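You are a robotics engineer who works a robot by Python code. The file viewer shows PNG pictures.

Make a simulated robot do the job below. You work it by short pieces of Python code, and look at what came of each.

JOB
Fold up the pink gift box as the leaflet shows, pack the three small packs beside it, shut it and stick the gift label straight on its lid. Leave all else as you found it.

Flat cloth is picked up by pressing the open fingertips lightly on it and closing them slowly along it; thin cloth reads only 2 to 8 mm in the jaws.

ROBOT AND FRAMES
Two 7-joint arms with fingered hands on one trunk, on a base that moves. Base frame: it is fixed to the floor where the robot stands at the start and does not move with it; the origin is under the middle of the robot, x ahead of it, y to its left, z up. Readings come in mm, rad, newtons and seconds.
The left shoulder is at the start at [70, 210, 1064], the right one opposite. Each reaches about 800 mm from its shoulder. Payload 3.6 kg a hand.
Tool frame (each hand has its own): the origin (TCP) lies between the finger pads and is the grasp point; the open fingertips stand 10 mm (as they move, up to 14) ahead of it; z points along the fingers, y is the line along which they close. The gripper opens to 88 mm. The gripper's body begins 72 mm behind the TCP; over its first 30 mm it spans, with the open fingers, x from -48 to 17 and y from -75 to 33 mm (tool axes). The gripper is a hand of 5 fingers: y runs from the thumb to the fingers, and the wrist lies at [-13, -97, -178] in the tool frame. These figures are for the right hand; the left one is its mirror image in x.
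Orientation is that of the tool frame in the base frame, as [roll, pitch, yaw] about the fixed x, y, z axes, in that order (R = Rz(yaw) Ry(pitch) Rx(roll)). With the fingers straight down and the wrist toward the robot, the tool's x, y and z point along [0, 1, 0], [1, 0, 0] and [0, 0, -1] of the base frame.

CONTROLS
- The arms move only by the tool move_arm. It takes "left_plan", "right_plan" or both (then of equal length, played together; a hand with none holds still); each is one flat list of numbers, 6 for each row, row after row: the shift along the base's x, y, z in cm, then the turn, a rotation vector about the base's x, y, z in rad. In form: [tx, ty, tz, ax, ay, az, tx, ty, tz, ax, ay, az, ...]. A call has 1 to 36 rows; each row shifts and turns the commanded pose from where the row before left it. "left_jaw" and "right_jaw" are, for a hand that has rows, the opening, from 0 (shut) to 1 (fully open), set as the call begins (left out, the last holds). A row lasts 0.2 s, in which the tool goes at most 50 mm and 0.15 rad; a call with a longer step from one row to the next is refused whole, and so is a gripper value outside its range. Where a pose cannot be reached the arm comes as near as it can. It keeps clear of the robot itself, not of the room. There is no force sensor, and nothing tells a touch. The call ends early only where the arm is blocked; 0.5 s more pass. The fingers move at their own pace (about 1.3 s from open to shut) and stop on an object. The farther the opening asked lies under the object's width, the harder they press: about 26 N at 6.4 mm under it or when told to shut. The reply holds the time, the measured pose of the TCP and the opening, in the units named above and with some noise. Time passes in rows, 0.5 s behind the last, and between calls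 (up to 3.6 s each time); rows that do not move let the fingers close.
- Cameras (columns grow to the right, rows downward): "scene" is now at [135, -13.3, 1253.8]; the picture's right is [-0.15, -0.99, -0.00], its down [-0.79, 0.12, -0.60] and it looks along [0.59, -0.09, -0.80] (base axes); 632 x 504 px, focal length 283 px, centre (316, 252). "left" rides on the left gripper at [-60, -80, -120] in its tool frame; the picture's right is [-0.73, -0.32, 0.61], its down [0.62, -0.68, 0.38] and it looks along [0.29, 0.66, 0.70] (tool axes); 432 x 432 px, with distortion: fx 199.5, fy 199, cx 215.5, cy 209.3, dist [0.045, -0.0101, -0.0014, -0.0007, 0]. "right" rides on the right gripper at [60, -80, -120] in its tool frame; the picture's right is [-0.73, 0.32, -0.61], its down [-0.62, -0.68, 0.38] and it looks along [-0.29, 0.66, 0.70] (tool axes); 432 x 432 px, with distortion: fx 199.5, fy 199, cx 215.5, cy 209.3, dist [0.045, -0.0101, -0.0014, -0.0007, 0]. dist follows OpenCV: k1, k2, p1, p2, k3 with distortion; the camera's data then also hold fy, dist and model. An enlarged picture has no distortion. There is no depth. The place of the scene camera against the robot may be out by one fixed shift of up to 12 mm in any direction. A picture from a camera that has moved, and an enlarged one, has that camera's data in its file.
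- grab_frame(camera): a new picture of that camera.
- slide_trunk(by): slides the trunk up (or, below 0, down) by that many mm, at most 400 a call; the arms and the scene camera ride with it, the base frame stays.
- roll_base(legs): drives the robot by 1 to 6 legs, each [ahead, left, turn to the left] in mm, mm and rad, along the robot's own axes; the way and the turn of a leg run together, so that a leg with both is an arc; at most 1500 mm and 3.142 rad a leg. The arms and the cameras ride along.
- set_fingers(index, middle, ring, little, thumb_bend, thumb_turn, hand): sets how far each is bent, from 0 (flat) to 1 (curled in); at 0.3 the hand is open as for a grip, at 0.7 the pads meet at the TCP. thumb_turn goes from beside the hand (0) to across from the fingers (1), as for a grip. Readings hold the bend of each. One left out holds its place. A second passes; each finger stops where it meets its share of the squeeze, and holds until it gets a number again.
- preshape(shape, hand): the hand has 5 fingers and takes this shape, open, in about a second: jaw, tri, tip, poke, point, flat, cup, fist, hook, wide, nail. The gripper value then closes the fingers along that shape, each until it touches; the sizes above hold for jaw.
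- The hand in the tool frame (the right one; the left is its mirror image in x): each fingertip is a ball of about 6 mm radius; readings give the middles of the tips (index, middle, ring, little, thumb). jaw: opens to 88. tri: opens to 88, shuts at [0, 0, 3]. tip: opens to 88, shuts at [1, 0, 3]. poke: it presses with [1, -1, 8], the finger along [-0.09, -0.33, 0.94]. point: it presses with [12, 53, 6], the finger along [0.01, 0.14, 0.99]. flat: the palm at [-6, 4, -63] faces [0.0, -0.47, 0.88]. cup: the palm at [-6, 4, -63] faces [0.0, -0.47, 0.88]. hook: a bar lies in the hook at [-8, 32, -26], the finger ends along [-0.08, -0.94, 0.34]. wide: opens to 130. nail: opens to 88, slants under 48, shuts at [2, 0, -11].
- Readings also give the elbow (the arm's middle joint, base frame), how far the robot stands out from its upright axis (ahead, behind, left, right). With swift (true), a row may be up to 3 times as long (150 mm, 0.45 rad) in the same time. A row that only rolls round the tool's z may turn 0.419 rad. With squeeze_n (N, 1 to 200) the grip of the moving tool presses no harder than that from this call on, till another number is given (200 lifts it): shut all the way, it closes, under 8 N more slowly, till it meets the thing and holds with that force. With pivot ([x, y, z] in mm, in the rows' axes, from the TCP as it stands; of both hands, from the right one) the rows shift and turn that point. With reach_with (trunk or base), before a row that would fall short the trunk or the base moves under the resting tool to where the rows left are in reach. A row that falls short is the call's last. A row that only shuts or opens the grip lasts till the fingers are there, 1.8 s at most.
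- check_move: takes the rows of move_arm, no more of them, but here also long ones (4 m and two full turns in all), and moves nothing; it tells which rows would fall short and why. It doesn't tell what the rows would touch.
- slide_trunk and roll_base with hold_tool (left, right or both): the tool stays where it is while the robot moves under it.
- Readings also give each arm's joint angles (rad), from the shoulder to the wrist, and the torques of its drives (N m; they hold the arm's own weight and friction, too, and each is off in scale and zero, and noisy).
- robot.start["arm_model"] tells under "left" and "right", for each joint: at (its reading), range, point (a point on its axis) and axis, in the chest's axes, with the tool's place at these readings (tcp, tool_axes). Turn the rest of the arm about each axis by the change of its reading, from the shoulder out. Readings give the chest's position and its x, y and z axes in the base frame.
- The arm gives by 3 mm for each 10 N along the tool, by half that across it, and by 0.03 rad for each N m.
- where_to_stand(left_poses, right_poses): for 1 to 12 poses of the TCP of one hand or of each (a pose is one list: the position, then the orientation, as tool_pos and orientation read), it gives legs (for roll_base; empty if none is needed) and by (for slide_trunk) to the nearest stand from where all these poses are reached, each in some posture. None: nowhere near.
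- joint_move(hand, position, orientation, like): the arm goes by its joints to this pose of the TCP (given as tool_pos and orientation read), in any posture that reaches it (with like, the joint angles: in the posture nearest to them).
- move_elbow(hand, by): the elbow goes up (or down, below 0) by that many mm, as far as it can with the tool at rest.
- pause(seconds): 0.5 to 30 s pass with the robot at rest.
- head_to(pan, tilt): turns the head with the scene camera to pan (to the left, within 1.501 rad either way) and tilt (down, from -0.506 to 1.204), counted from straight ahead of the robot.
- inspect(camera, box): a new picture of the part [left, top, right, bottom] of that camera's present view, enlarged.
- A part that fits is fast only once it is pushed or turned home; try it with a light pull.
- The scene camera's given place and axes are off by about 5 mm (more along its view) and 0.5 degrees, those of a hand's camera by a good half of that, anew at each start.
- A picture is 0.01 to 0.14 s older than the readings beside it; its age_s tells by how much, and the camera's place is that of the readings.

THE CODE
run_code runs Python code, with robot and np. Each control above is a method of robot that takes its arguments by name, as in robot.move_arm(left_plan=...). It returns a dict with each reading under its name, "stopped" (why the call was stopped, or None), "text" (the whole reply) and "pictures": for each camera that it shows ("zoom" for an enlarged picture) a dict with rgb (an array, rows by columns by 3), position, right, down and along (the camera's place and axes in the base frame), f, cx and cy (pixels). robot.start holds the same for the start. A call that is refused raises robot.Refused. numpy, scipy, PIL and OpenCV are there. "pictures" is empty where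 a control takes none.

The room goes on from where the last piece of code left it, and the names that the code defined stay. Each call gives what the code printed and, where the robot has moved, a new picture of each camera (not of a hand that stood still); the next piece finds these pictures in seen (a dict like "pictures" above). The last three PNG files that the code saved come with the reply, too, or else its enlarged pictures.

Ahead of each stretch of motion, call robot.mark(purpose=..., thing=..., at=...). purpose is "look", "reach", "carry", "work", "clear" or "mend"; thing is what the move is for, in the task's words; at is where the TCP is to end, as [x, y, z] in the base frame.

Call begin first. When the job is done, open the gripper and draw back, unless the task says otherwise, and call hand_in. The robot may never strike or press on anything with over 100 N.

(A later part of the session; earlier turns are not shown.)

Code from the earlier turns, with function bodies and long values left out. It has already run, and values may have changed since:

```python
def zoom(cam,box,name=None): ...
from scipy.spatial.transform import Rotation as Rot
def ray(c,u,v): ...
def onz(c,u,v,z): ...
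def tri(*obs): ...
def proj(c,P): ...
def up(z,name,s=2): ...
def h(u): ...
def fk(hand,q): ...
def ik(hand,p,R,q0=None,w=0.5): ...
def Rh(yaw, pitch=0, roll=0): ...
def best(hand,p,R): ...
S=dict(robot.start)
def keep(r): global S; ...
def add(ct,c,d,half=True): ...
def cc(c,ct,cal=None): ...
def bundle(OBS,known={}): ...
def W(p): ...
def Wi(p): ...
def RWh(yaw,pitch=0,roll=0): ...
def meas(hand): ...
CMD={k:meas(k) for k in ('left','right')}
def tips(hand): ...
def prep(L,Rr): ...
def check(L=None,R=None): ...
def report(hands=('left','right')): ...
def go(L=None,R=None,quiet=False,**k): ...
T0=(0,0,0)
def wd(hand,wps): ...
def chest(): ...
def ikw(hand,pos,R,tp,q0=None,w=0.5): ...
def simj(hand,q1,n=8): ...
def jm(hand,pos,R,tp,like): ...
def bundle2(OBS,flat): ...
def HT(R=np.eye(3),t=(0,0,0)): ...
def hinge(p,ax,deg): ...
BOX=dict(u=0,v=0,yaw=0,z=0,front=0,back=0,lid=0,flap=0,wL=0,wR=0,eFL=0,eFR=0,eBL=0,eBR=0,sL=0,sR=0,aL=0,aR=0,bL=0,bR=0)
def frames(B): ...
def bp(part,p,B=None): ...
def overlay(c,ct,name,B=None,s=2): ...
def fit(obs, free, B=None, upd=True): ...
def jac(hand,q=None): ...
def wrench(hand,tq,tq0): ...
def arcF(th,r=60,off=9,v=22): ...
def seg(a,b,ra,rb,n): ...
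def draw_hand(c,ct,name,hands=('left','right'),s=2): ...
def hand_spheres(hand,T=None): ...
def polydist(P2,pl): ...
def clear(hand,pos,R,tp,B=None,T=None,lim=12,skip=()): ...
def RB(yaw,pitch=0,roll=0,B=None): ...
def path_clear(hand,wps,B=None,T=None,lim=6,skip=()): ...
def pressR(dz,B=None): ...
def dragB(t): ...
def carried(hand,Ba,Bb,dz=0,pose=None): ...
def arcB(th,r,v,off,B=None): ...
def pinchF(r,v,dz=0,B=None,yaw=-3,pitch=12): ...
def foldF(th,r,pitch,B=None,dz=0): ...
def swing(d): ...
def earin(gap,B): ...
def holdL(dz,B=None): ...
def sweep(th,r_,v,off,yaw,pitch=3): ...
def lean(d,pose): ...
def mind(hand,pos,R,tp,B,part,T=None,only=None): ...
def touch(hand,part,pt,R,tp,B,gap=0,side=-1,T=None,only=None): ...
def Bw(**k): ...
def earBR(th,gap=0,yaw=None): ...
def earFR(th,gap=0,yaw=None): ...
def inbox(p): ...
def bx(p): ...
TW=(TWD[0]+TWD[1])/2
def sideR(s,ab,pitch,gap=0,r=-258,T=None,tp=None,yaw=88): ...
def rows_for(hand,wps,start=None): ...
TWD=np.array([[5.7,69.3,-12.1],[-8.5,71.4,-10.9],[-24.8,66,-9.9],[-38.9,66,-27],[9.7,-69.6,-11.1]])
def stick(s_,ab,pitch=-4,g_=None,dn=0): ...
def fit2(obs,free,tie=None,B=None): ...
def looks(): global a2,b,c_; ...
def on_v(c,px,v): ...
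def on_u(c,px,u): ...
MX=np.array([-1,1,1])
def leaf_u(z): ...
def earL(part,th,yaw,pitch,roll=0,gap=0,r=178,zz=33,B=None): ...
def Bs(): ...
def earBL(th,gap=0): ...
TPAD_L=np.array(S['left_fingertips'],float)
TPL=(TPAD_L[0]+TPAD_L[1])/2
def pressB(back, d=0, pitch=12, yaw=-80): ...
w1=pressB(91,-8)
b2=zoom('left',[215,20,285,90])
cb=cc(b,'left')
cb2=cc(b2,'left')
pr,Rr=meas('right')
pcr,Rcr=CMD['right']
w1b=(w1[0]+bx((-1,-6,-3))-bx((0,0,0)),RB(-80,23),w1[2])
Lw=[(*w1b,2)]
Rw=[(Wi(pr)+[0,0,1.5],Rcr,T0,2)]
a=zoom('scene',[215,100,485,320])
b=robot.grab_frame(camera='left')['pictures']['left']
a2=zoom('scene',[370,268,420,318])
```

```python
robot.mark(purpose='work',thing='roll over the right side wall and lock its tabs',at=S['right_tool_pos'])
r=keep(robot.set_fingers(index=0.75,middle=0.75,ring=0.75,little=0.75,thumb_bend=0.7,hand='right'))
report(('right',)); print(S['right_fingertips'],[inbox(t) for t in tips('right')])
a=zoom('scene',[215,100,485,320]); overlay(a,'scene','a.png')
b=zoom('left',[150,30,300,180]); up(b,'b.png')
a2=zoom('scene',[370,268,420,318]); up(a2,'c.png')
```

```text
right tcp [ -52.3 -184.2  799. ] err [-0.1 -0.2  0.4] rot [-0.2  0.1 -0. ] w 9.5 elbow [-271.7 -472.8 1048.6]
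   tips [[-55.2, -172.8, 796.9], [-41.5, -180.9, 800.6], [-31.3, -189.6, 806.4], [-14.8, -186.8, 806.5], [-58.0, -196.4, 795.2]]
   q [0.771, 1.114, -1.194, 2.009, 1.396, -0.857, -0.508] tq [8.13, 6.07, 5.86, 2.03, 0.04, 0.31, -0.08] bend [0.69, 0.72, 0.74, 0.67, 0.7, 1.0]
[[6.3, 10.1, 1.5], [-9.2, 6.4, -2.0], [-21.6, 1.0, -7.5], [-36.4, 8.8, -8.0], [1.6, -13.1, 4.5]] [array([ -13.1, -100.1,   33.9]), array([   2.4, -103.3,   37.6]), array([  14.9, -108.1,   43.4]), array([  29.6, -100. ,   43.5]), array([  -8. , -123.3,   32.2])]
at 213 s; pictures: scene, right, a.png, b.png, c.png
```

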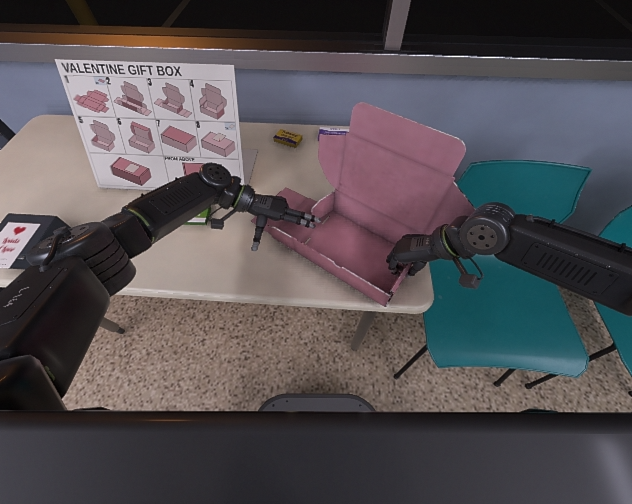

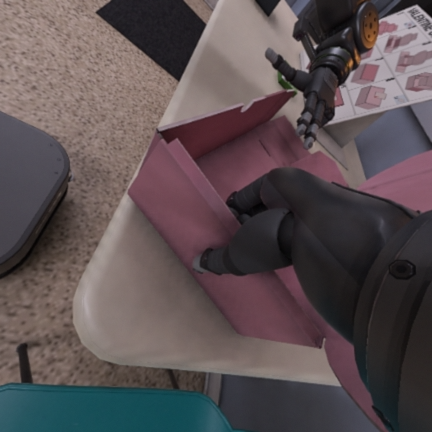

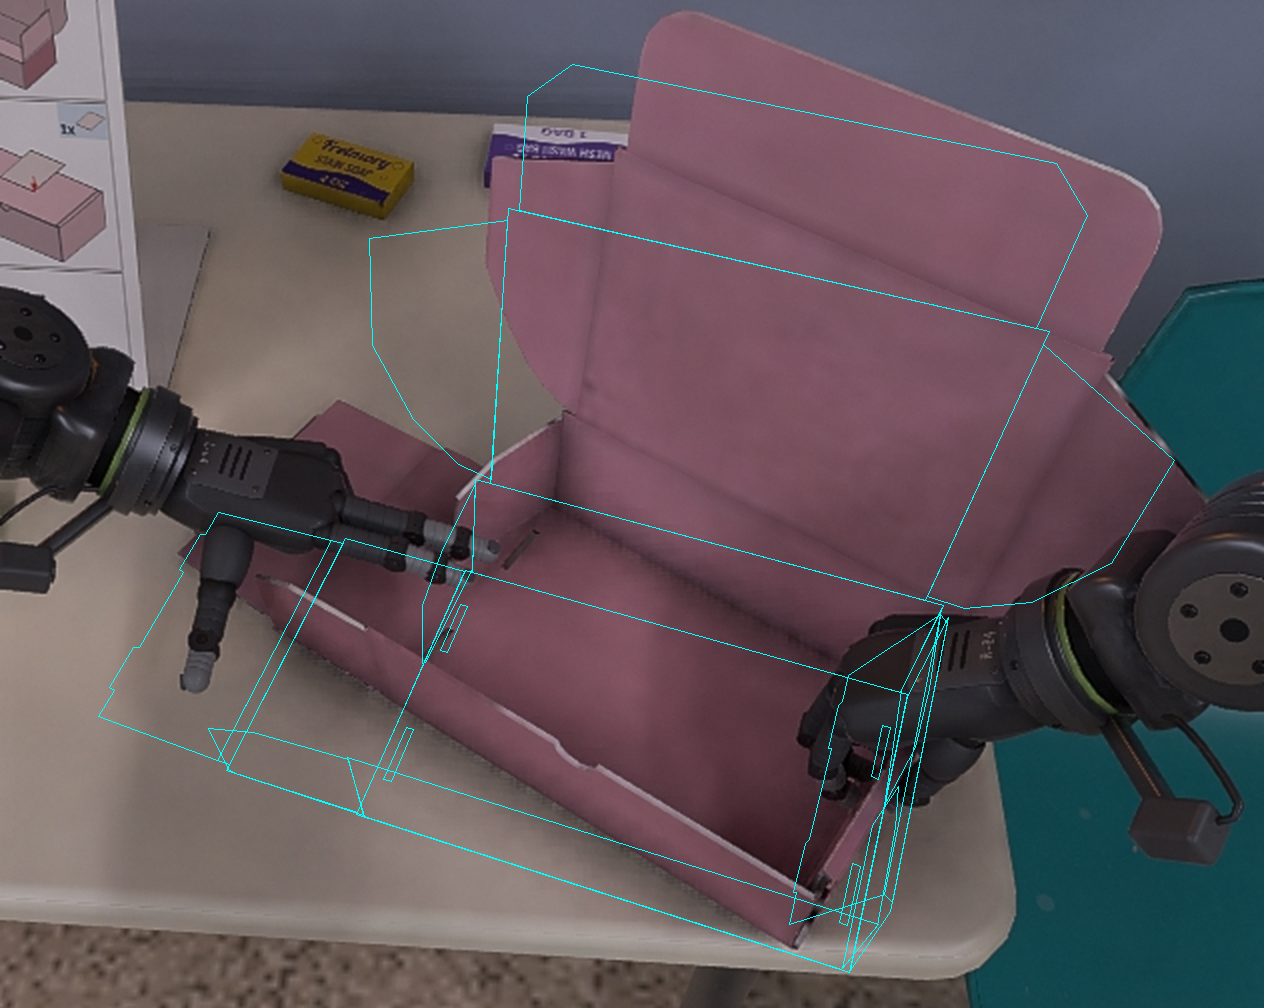

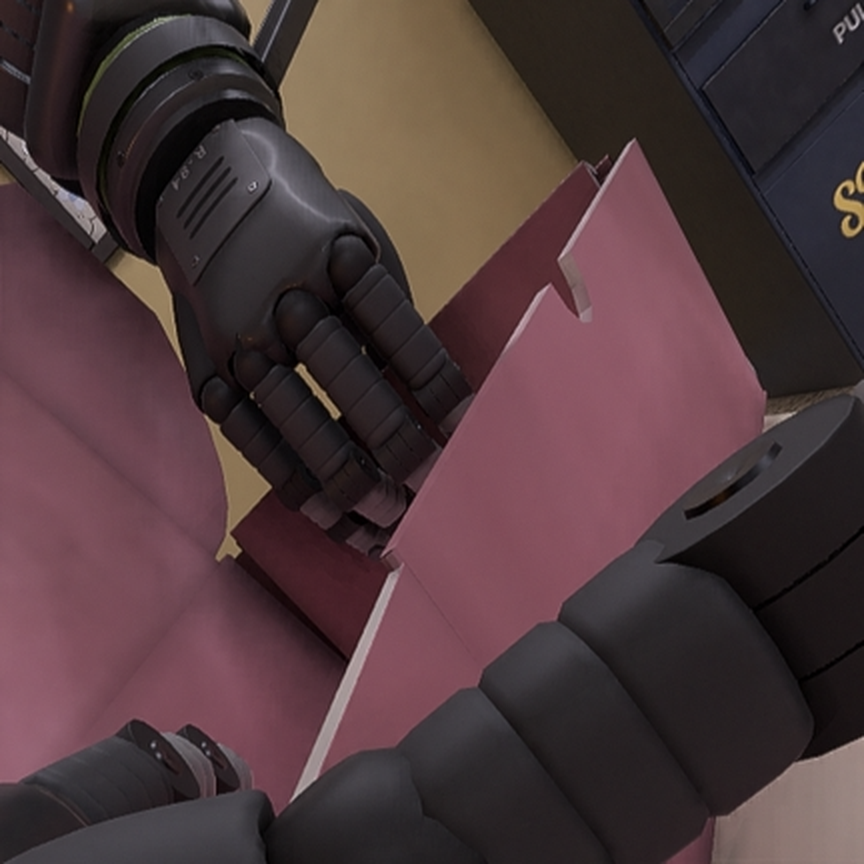

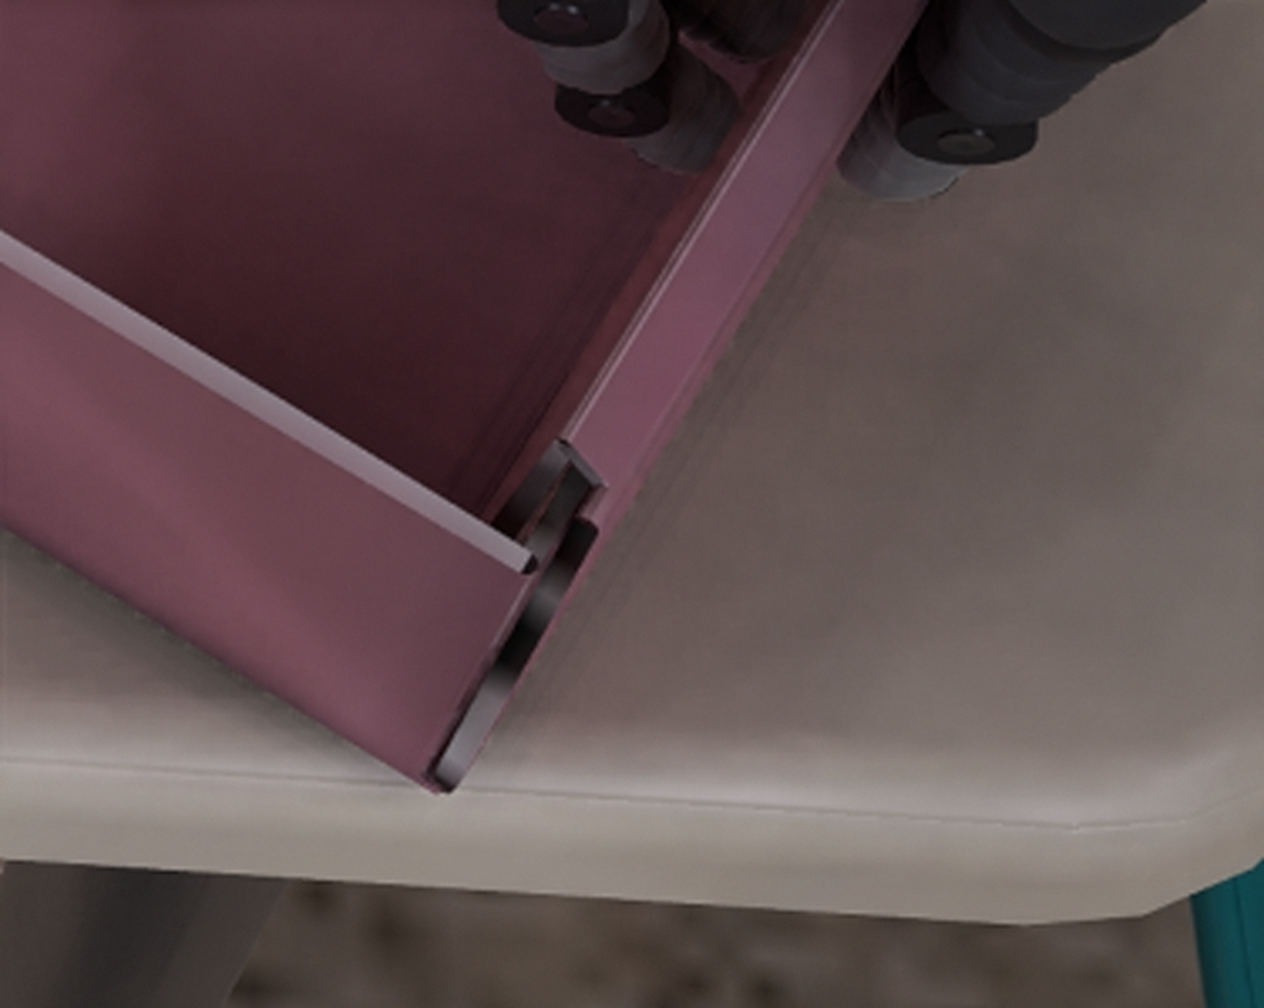

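```python
BOX.update(yaw=-35,back=90,front=88,aR=70,bR=108,sR=90,eBL=75)
c_=zoom('right',[115,105,215,205]); up(c_,'c.png')
r_=robot.grab_frame(camera='right')['pictures']['right']
fit([(a,'scene','bL',(73,274),(337,400)),(a,'scene','eBL',(134,194.5),(458,497)),(a,'scene','eFL',(-134,194.5),(259,576)),(a,'scene','base',(58,117),(537,531)),(a,'scene','front',(-152,-120.5),(814,895)),(a,'scene','front',(-152,120.5),(366,627)),(a,'scene','back',(153,120.5),(567,411)),(a,'scene','lid',(309,112),(620,148)),(a,'scene','lid',(309,-112),(1112,355)),(a,'scene','base',(-81,-124.5),(797,946)),
  (b,'left','front',(-152,-120.5),(636,139)),(b,'left','front',(-152,120.5),(388,552)),(b,'left','back',(153,-120.5),(226,557))],['u','v','yaw','back','front','eBL','lid'])
overlay(a,'scene','a.png'); overlay(r_,'right','b.png')
print([inbox(t).round(1) for t in tips('right')],[inbox(t).round(1) for t in tips('left')])
```

```text
{'u': 20.5, 'v': -94.9, 'yaw': -35.3, 'back': 87.0, 'front': 83.2, 'eBL': 74.6, 'lid': -2.9} res mm [ 1.8 -0.4 -0.7  0.7 -1.6  1.5  0.1 -0.1 -0.6  3.6 -0.5  2.1 -1.2  0.2  0.4 -0.8  0.7  1.5 -0.6  3.  -0.9  4.2  1.   5.  -1.1  1.8]
[array([ -16.9, -107.3,   33.9]), array([  -1. , -106.1,   37.6]), array([  12.3, -107.3,   43.4]), array([ 24.2, -95.4,  43.5]), array([  -5.5, -128.2,   32.2])] [array([-33. , 106.2,  61.3]), array([-10.5, 107. ,  62.9]), array([-46.2, 205.5,  55.9]), array([-39.2, 210.2,  58.6]), array([-157. ,  174.5,   62.4])]
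at 213 s; pictures: c.png, a.png, b.png
```

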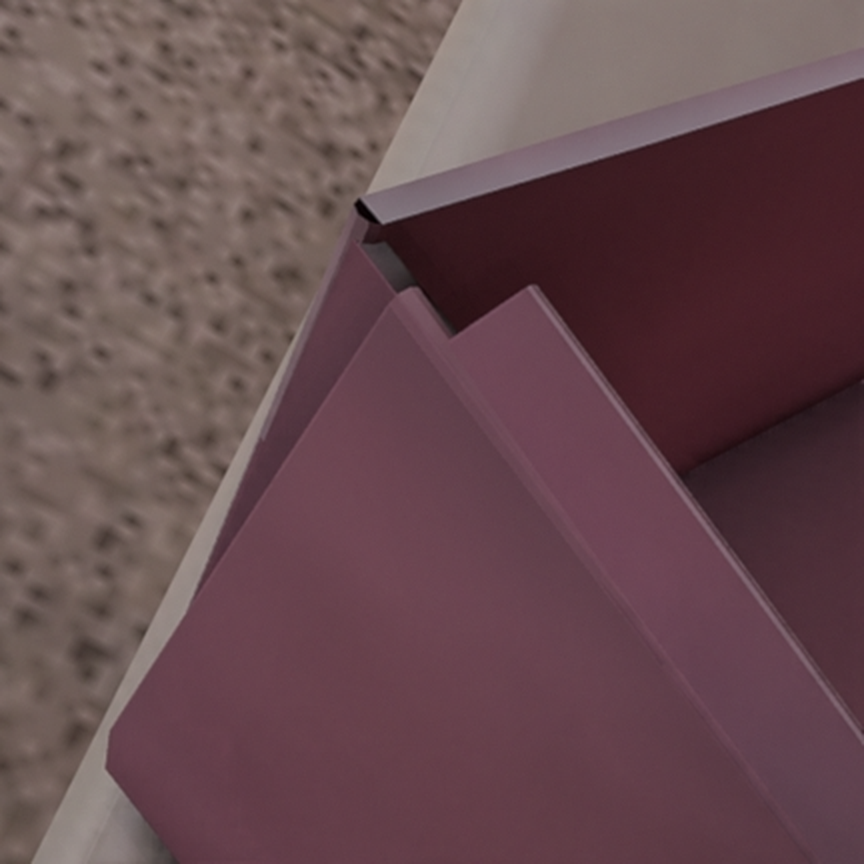

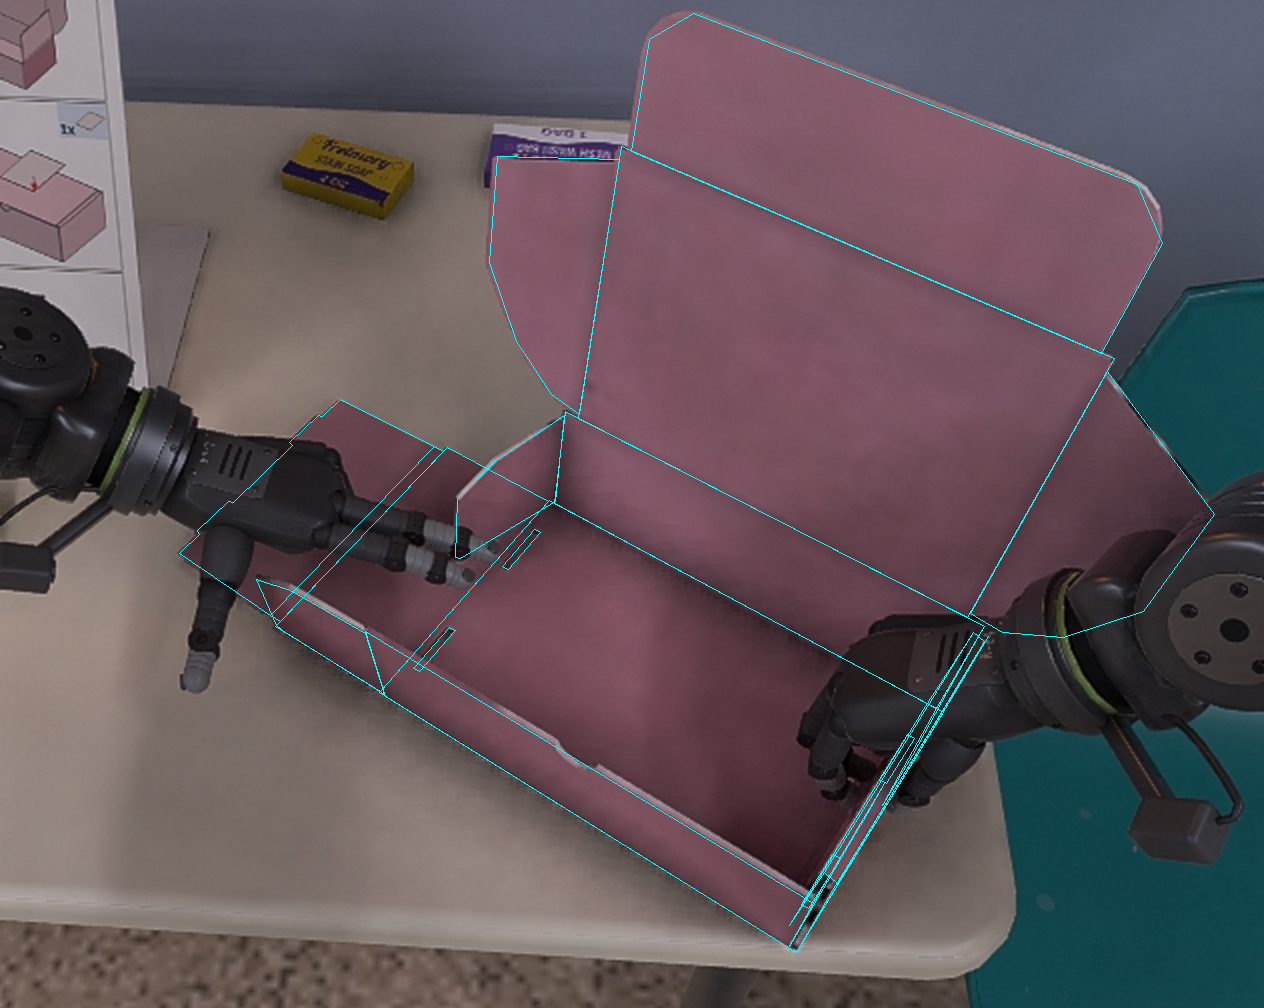

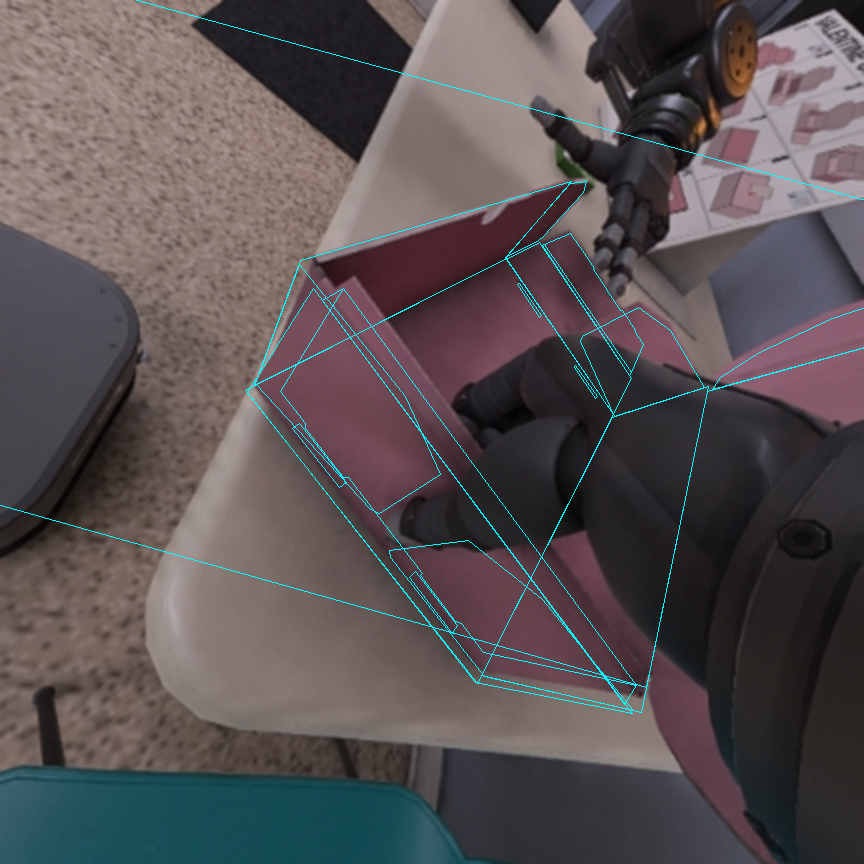

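```python
cs=cc(a2,'scene'); cr=cc(c_,'right')
for nm,s1,r1 in [('b',(565,438),(533,286)),('a',(605,485),(448,340)),('wall',(598,528),(393,298)),('fo',(527,572),(357,203)),('fi',(527,552),(381,224)),('wall bottom',(452,790),(106,768))]:
    x,e=tri((cs,h(s1[0]),h(s1[1])),(cr,h(r1[0]),h(r1[1]))); print(nm,inbox(Wi(x)).round(1),e)
a3=zoom('scene',[378,270,408,305]); up(a3,'a.png')
```

```text
b [ -76.6 -116.6   79. ] [0.9, 0.9]
a [ -76.8 -122.    75.2] [0.9, 0.9]
wall [ -80.9 -123.3   74.7] [1.1, 1.1]
fo [ -88.2 -119.8   73.4] [1.1, 1.1]
fi [ -86.4 -119.    73.3] [1.0, 1.0]
wall bottom [ -79.8 -123.5    2.8] [1.4, 1.4]
at 213 s; pictures: a.png
```

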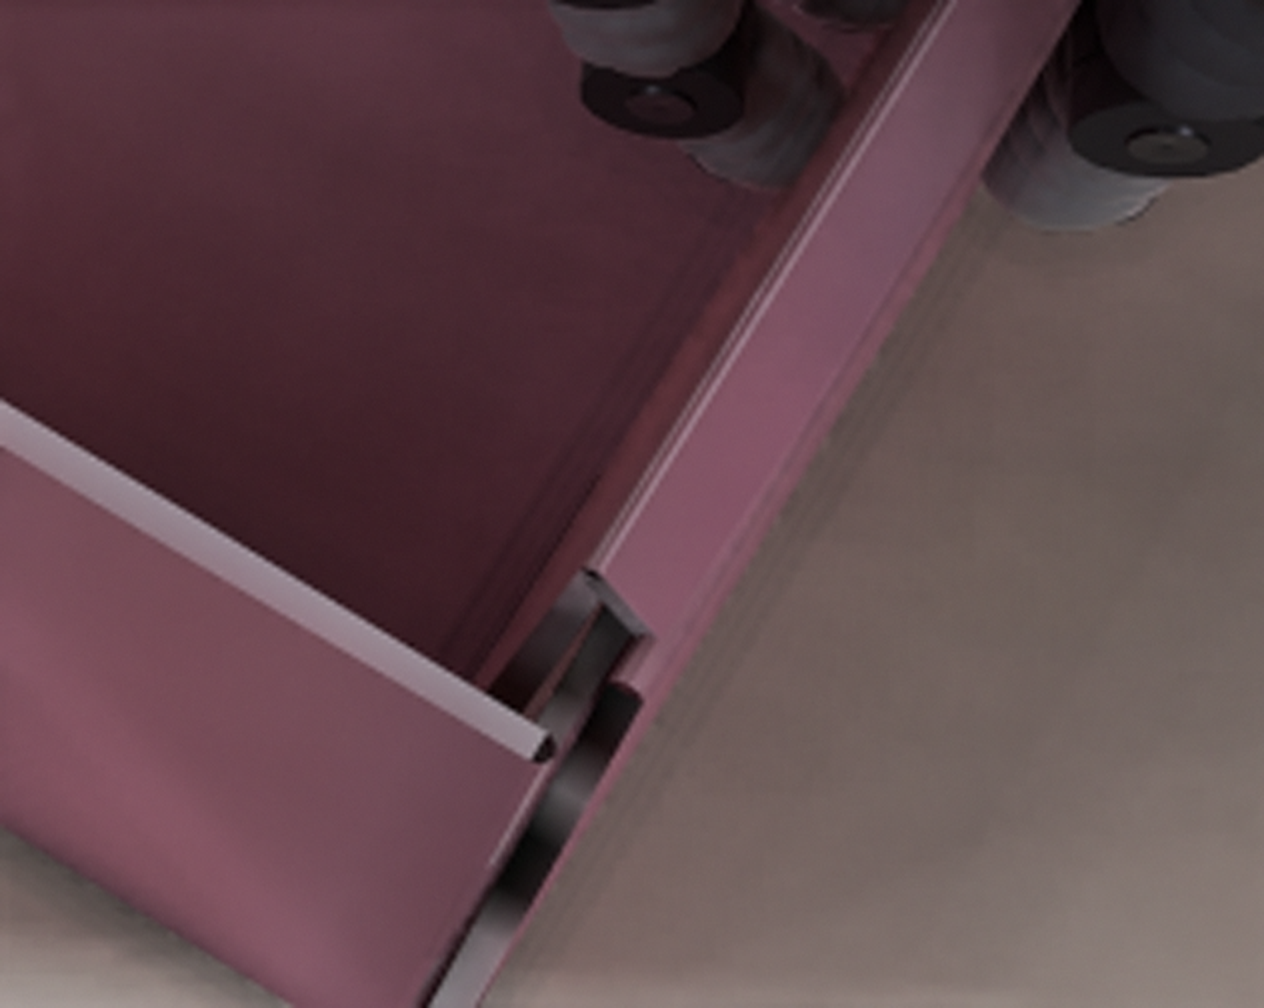

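```python
pcr,Rcr=CMD['right']; tqR0=list(S['right_joint torques'])
robot.mark(purpose='work',thing='press the right inner wall down so that its tabs enter the slots',at=(pcr+[0,0,-15]).tolist())
go(None,[(Wi(pcr)+[0,0,-15],Rcr,T0,3)])
print(wrench('right',S['right_joint torques'],tqR0),S['right_fingertips'])
a=zoom('scene',[215,100,485,320]); overlay(a,'scene','a.png')
a2=zoom('scene',[370,268,420,318]); up(a2,'b.png')
c_=zoom('right',[115,105,215,205]); up(c_,'c.png')
```

```text
right tcp [ -52.5 -185.   795. ] err [-0.3 -1.  11.4] rot [-0.5 -0.3  0.1] w 5.1 elbow [-273.1 -471.8 1043.7]
   tips [[-55.7, -178.5, 794.8], [-43.1, -185.6, 797.5], [-31.1, -194.9, 802.7], [-14.5, -188.3, 802.5], [-55.5, -198.7, 792.6]]
   q [0.764, 1.105, -1.197, 1.993, 1.382, -0.848, -0.517] tq [0.74, 4.47, -0.42, -1.42, -0.83, -0.26, -0.13] bend [0.72, 0.74, 0.75, 0.67, 0.66, 1.0]
[-3.5 -4.3 24.5 -0.1  0.   0.1] [[5.1, 5.2, -0.1], [-9.1, 2.2, -2.6], [-23.4, -3.2, -7.3], [-37.2, 8.2, -7.7], [-1.3, -13.8, 3.2]]
at 214 s; pictures: scene, right, a.png, b.png, c.png
```

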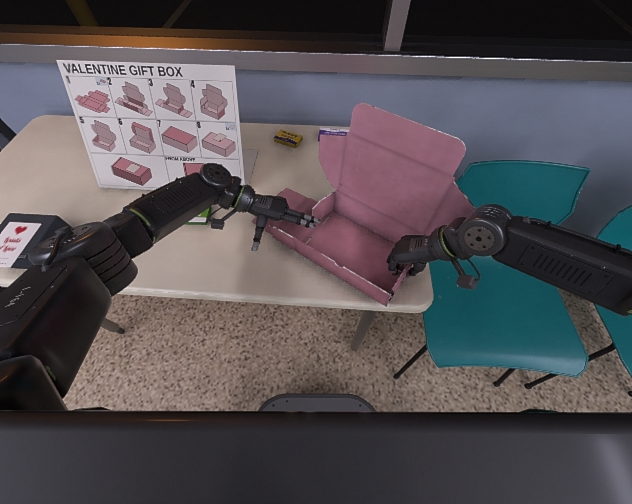

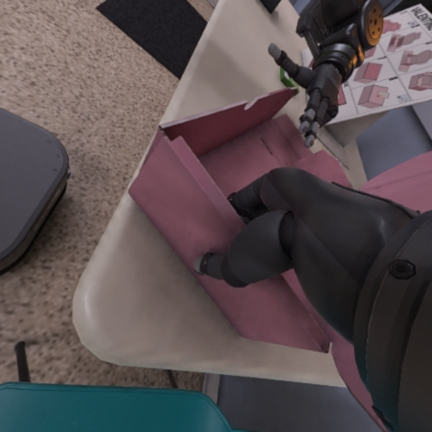

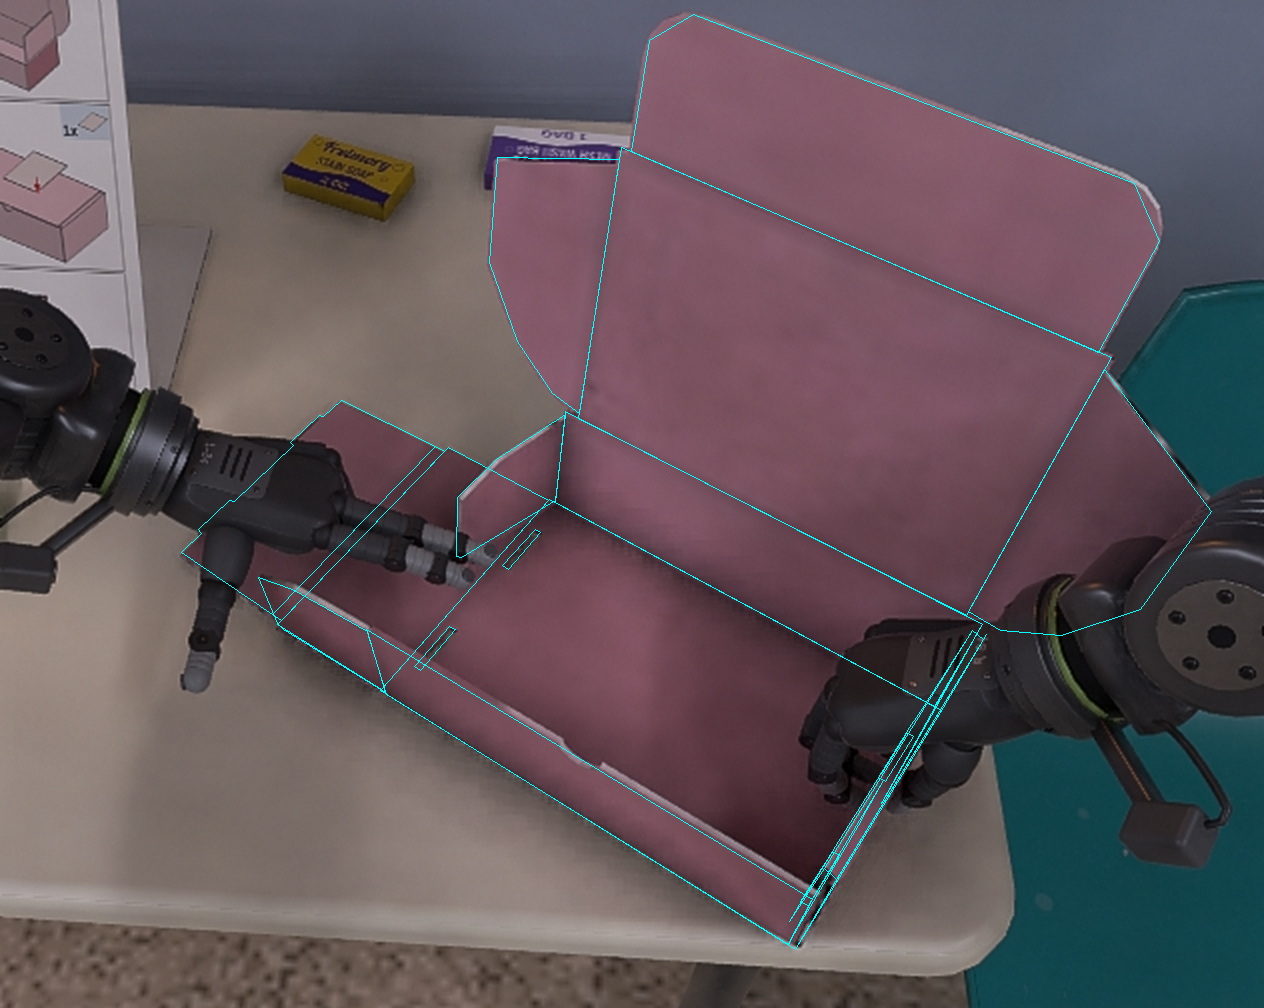

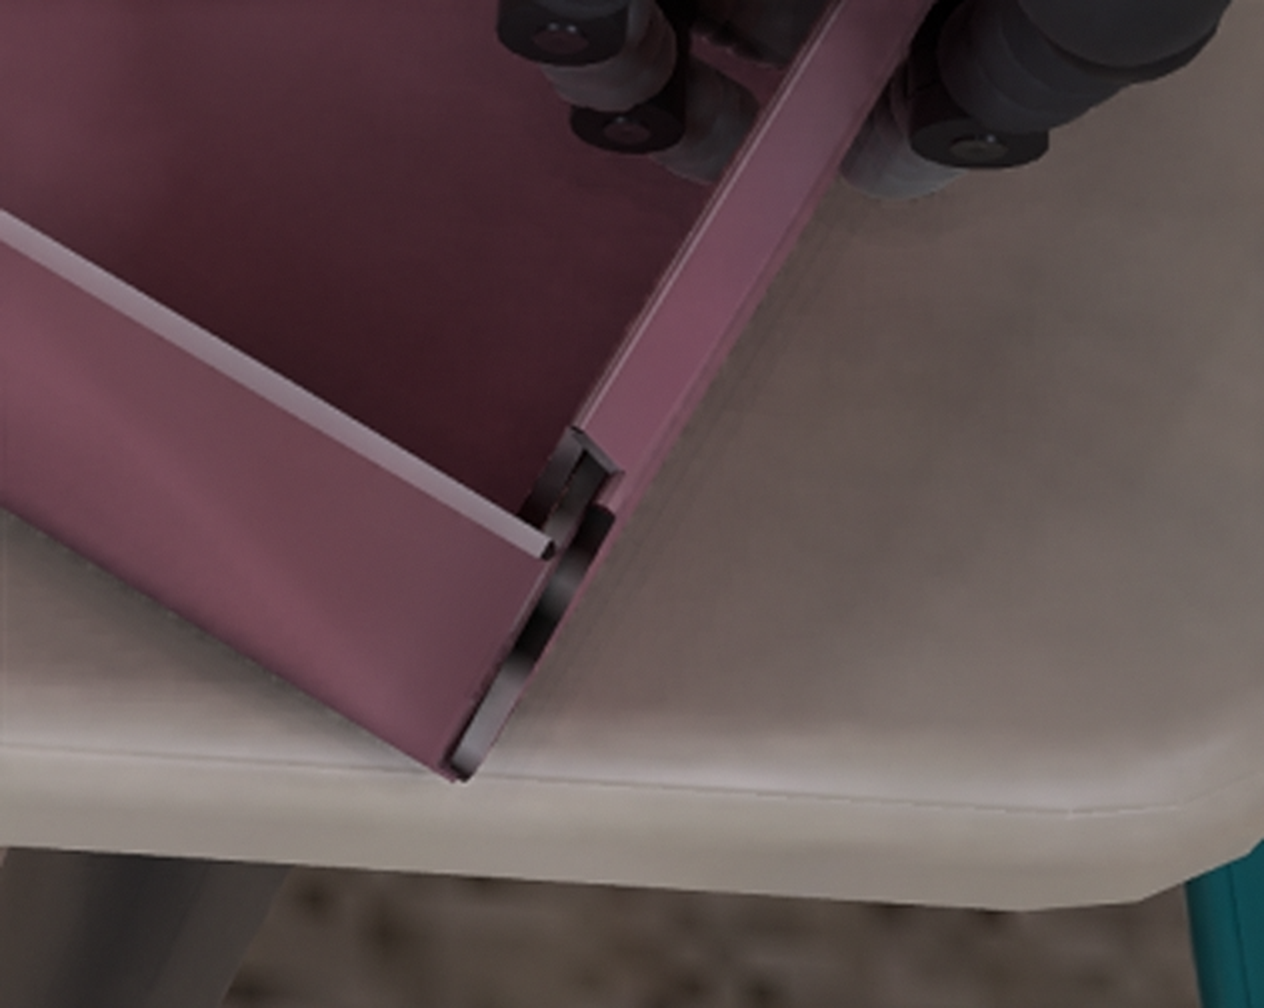

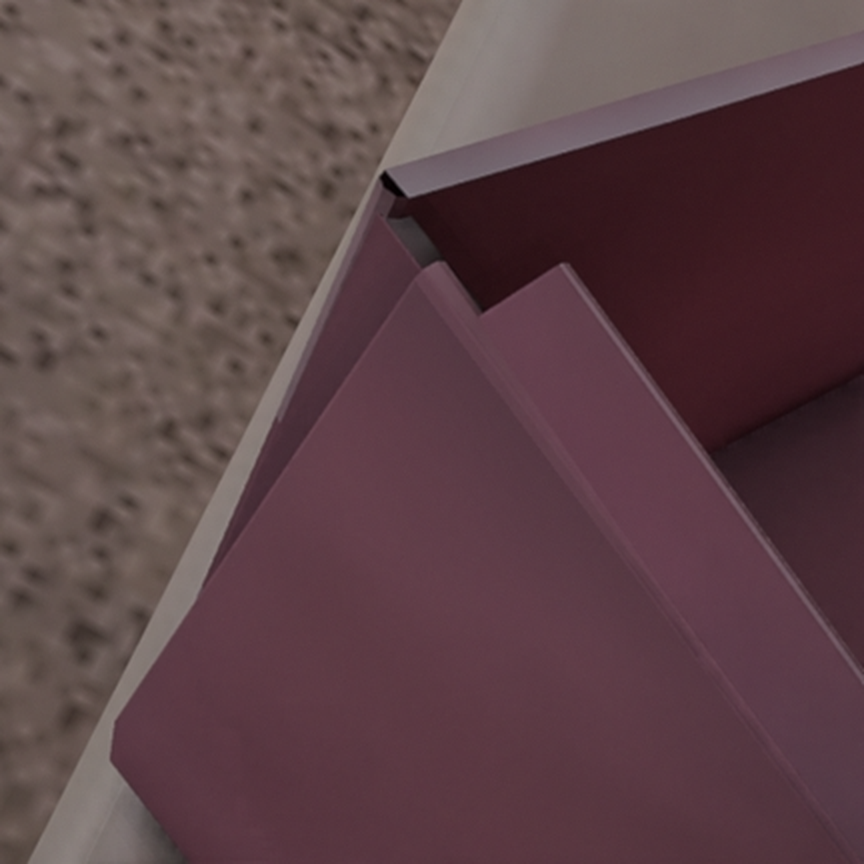

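```python
BOX.update(u=21.5,v=-95.5,front=85,back=87,lid=-2.5,aR=60,bR=120)
pr,Rr=meas('right'); piv=np.array([-5,-119.,0]); P0=bx(piv)
def Bturn(f,yaw1=14,c1=(-68,-55)):
    B1=Bw(yaw=yaw1,u=c1[0],v=c1[1]); P1=bp('base',piv,B1); yw=BOX['yaw']+(yaw1-BOX['yaw'])*f
    B=Bw(yaw=yw,u=0,v=0); d=P0+(P1-P0)*f-bp('base',piv,B); B.update(u=d[0],v=d[1]); return B
Rcr=CMD['right'][1]; rel=Wi(pr)-P0
def rturn(f):
    Rz=Rot.from_euler('z',36*f,degrees=True).as_matrix(); B=Bturn(f)
    return (bp('base',piv,B)+Rz@rel+[0,0,1.0],Rz@Rcr,T0)
def lturn(f,gap=0):
    B=Bturn(f); return (bp('base',(-67+gap,84,50),B),RB(np.interp(f,[0,1],[-66,-100]),-16,0,B),TPL)
Lw=[(*lturn(0,14),3),(*lturn(0.04,2),1)]+[(*lturn(f),1) for f in (0.12,0.24,0.38,0.52,0.66,0.8,0.92,1)]
Rw=[(*rturn(0),3),(*rturn(0.04),1)]+[(*rturn(f),1) for f in (0.12,0.24,0.38,0.52,0.66,0.8,0.92,1)]
for f in (0,0.5,1):
    print(f,clear('left',*lturn(f),Bturn(f),T=TPAD_L,lim=10),np.round(ikw('left',*lturn(f))[1:3],2),np.round(ikw('right',*rturn(f))[1:3],2),{k:round(v,1) for k,v in Bturn(f).items() if k in 'u v yaw'.split()})
path_clear('left',Lw[:1],T=TPAD_L,lim=8)
print([len(rows_for(hh,w)[0]) for hh,w in (('left',Lw),('right',Rw))],wd('left',Lw),wd('right',Rw))
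print(robot.check_move(**prep(Lw,Rw)[0])['text'][:200])
```

```text
0 {'front:f0': -1.9, 'eFL:f2': 9.5} [0.  0.4] [0.  0.5] {'u': np.float64(21.5), 'v': np.float64(-95.5), 'yaw': np.float64(-35.3)}
0.5 {'front:f0': 1.4} [0.  0.4] [0.  0.5] {'u': np.float64(-20.8), 'v': np.float64(-64.7), 'yaw': np.float64(-10.6)}
1 {'front:f0': 2.4} [0.  0.2] [0.  0.4] {'u': np.float64(-68.0), 'v': np.float64(-55.0), 'yaw': np.float64(14.0)}
[14, 12] [547. 529. 512. 497. 485. 467. 449. 425. 397. 369. 343. 319. 300. 288.] [379. 377. 375. 377. 381. 387. 394. 401. 408. 415. 420. 424.]
every row is in reach
left fingertips at the last pose, as now bent (base frame): [[426.0, -460.0, 817.0], [446.0, -460.0, 809.0], [435.0, -378.0, 872.0], [444.0, -376.0, 875.0], [324.0, -397.0, 890.0
at 214 s; pictures: scene
```

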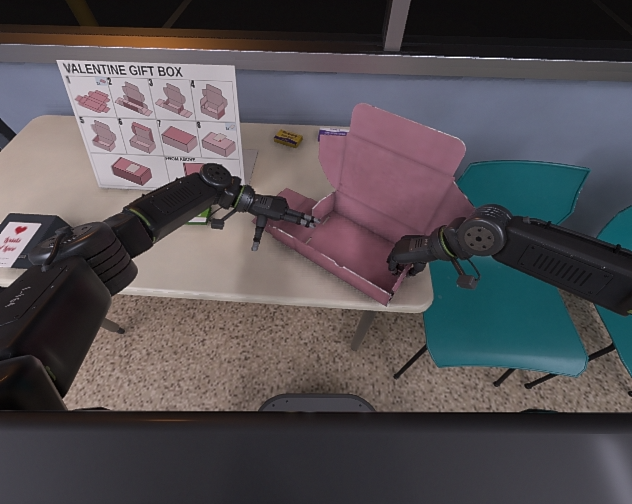

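```python
B1=Bturn(1)
def earFL(th,gap=0,B=None):
    B=dict(B or BOX); B['eFL']=th
    return touch('left','eFL',(-81-33,176),RB(np.interp(th,[0,60,141],[-116,-104,-100]),-10,0,B),TPL,B,gap,T=TPAD_L)
for t in (0,30,55,80,100,120,141):
    w=earFL(t,0,B1); q,e,mg,el=ikw('left',*w); B_=dict(B1,eFL=t); print(t,w[0].round(),clear('left',*w,B_,T=TPAD_L,lim=8),round(e,1),round(mg,2),el.round(),wd('left',[(*w,1)])[-1])
TWD_L=TWD*MX; TWL=TW*MX
def sideL(s,ab,pitch,gap=0,r=254,B=None,u0=-20,yaw=-88,T=None):
    B=dict(B or BOX); B.update(sL=s,aL=ab/2,bL=ab/2)
    return touch('left','bL',(u0,r),RB(yaw,pitch,0,B),TWL,B,gap,T=TWD_L if T is None else T,only=['f0','f1','f2','f3'])
for p_ in [(0,0,12),(28,0,12),(62,0,8),(88,3,3),(89,62,0),(89,120,-7)]:
    w=sideL(*p_,B=B1); q,e,mg,el=ikw('left',*w); print(p_,w[0].round(),clear('left',*w,dict(B1,sL=p_[0],aL=p_[1]/2,bL=p_[1]/2,eFL=90,eBL=90),T=TWD_L,lim=8),round(e,1),round(mg,2),el.round(),wd('left',[(*w,1)])[-1])
```

```text
0 [-221.   88.  793.] {'eFL:f1': -0.1} 0.0 0.14 [-292.  490. 1066.] 277.0
30 [-182.  100.  797.] {'eFL:f1': -0.2} 0.0 0.2 [-293.  493. 1073.] 296.0
55 [-157.   96.  799.] {'eFL:f1': -0.0} 0.0 0.24 [-284.  489. 1071.] 304.0
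80 [-135.   79.  800.] {'eFL:f1': -0.1} 0.0 0.28 [-261.  478. 1067.] 316.0
100 [-124.   58.  801.] {'eFL:f1': -0.2, 'eFL:f0': 7.6} 0.0 0.31 [-241.  465. 1063.] 322.0
120 [-123.   34.  800.] {'eFL:f1': -0.3, 'eFL:f0': -0.3} 0.0 0.31 [-223.  451. 1059.] 322.0
141 [-127.   18.  800.] {'eFL:f1': 7.9, 'eFL:f0': -0.5, 'eBL:f3': 4.7} 0.0 0.29 [-213.  442. 1055.] 318.0
(0, 0, 12) [-149.  187.  718.] {'bL:f1': -0.3, 'bL:f2': 6.4, 'bL:f0': 4.9} 0.0 0.65 [-374.  500. 1042.] 404.0
(28, 0, 12) [-148.  183.  802.] {'bL:f1': -0.0, 'bL:f2': 6.8, 'bL:f0': 4.9, 'bL:f3': 7.2} 0.0 0.39 [-377.  517. 1107.] 343.0
(62, 0, 8) [-135.  131.  871.] {'bL:f1': -0.5, 'bL:f2': 6.7, 'bL:f0': 4.3, 'bL:f3': 4.1} 0.0 0.14 [-363.  517. 1114.] 279.0
(88, 3, 3) [-120.   72.  893.] {'bL:f1': -0.1, 'bL:f2': 5.7, 'bL:f0': 1.5, 'bL:f3': 7.4} 0.0 0.07 [-299.  498. 1085.] 260.0
(89, 62, 0) [-108.   21.  874.] {'bL:f1': -0.2, 'bL:f2': 1.8, 'bL:f0': 1.6} 0.0 0.13 [-232.  462. 1070.] 277.0
(89, 120, -7) [-104.    8.  825.] {'bL:f1': 2.9, 'bL:f2': -0.3, 'bL:f0': 3.5} 0.0 0.23 [-198.  433. 1061.] 303.0
at 214 s; pictures: none, as the robot has not moved
```

```python
Rw[0]=(*rturn(0),5)
robot.mark(purpose='carry',thing='gift box: turn it so that its left side panel overhangs the table edge',at=W(Rw[-1][0]).tolist())
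go(Lw,Rw)
BOX.update(Bturn(1))
a=zoom('scene',[190,150,460,370]); overlay(a,'scene','a.png')
b=robot.grab_frame(camera='left')['pictures']['left']; overlay(b,'left','b.png')
c_=robot.grab_frame(camera='right')['pictures']['right']; overlay(c_,'right','c.png')
```

```text
left tcp [-159.5   95.8  818.2] err [ 0.4 -1.7 -0.1] rot [ 0.2 -0.1  0.3] w 122.8 elbow [-176.1  422.1 1093.5]
   tips [[-169.3, 8.7, 817.8], [-144.2, 3.8, 810.2], [-137.6, 90.1, 871.6], [-129.1, 90.0, 874.3], [-251.2, 93.6, 890.2]]
   q [1.353, 0.838, -1.887, 2.346, 1.08, -0.981, 0.105] tq [8.95, 0.88, 2.6, 2.82, 0.47, 0.4, -0.11] bend [0.0, 0.0, 1.0, 1.0, 0.3, 0.05]
right tcp [ -47.5 -169.3  798.5] err [ 0.3 -0.8  2.5] rot [ 0.2 -0.4  0.6] w 4.7 elbow [-228.1 -439.9 1030.4]
   tips [[-53.6, -167.1, 799.5], [-40.6, -163.9, 800.4], [-25.7, -160.4, 802.1], [-15.0, -149.4, 806.1], [-40.5, -180.3, 796.9]]
   q [0.874, 0.935, -1.21, 1.792, 1.693, -1.19, -1.229] tq [9.52, 3.51, 6.32, 0.9, 0.17, 0.72, 0.14] bend [0.72, 0.73, 0.73, 0.67, 0.7, 1.0]
at 218 s; pictures: scene, right, left, a.png, b.png, c.png
```

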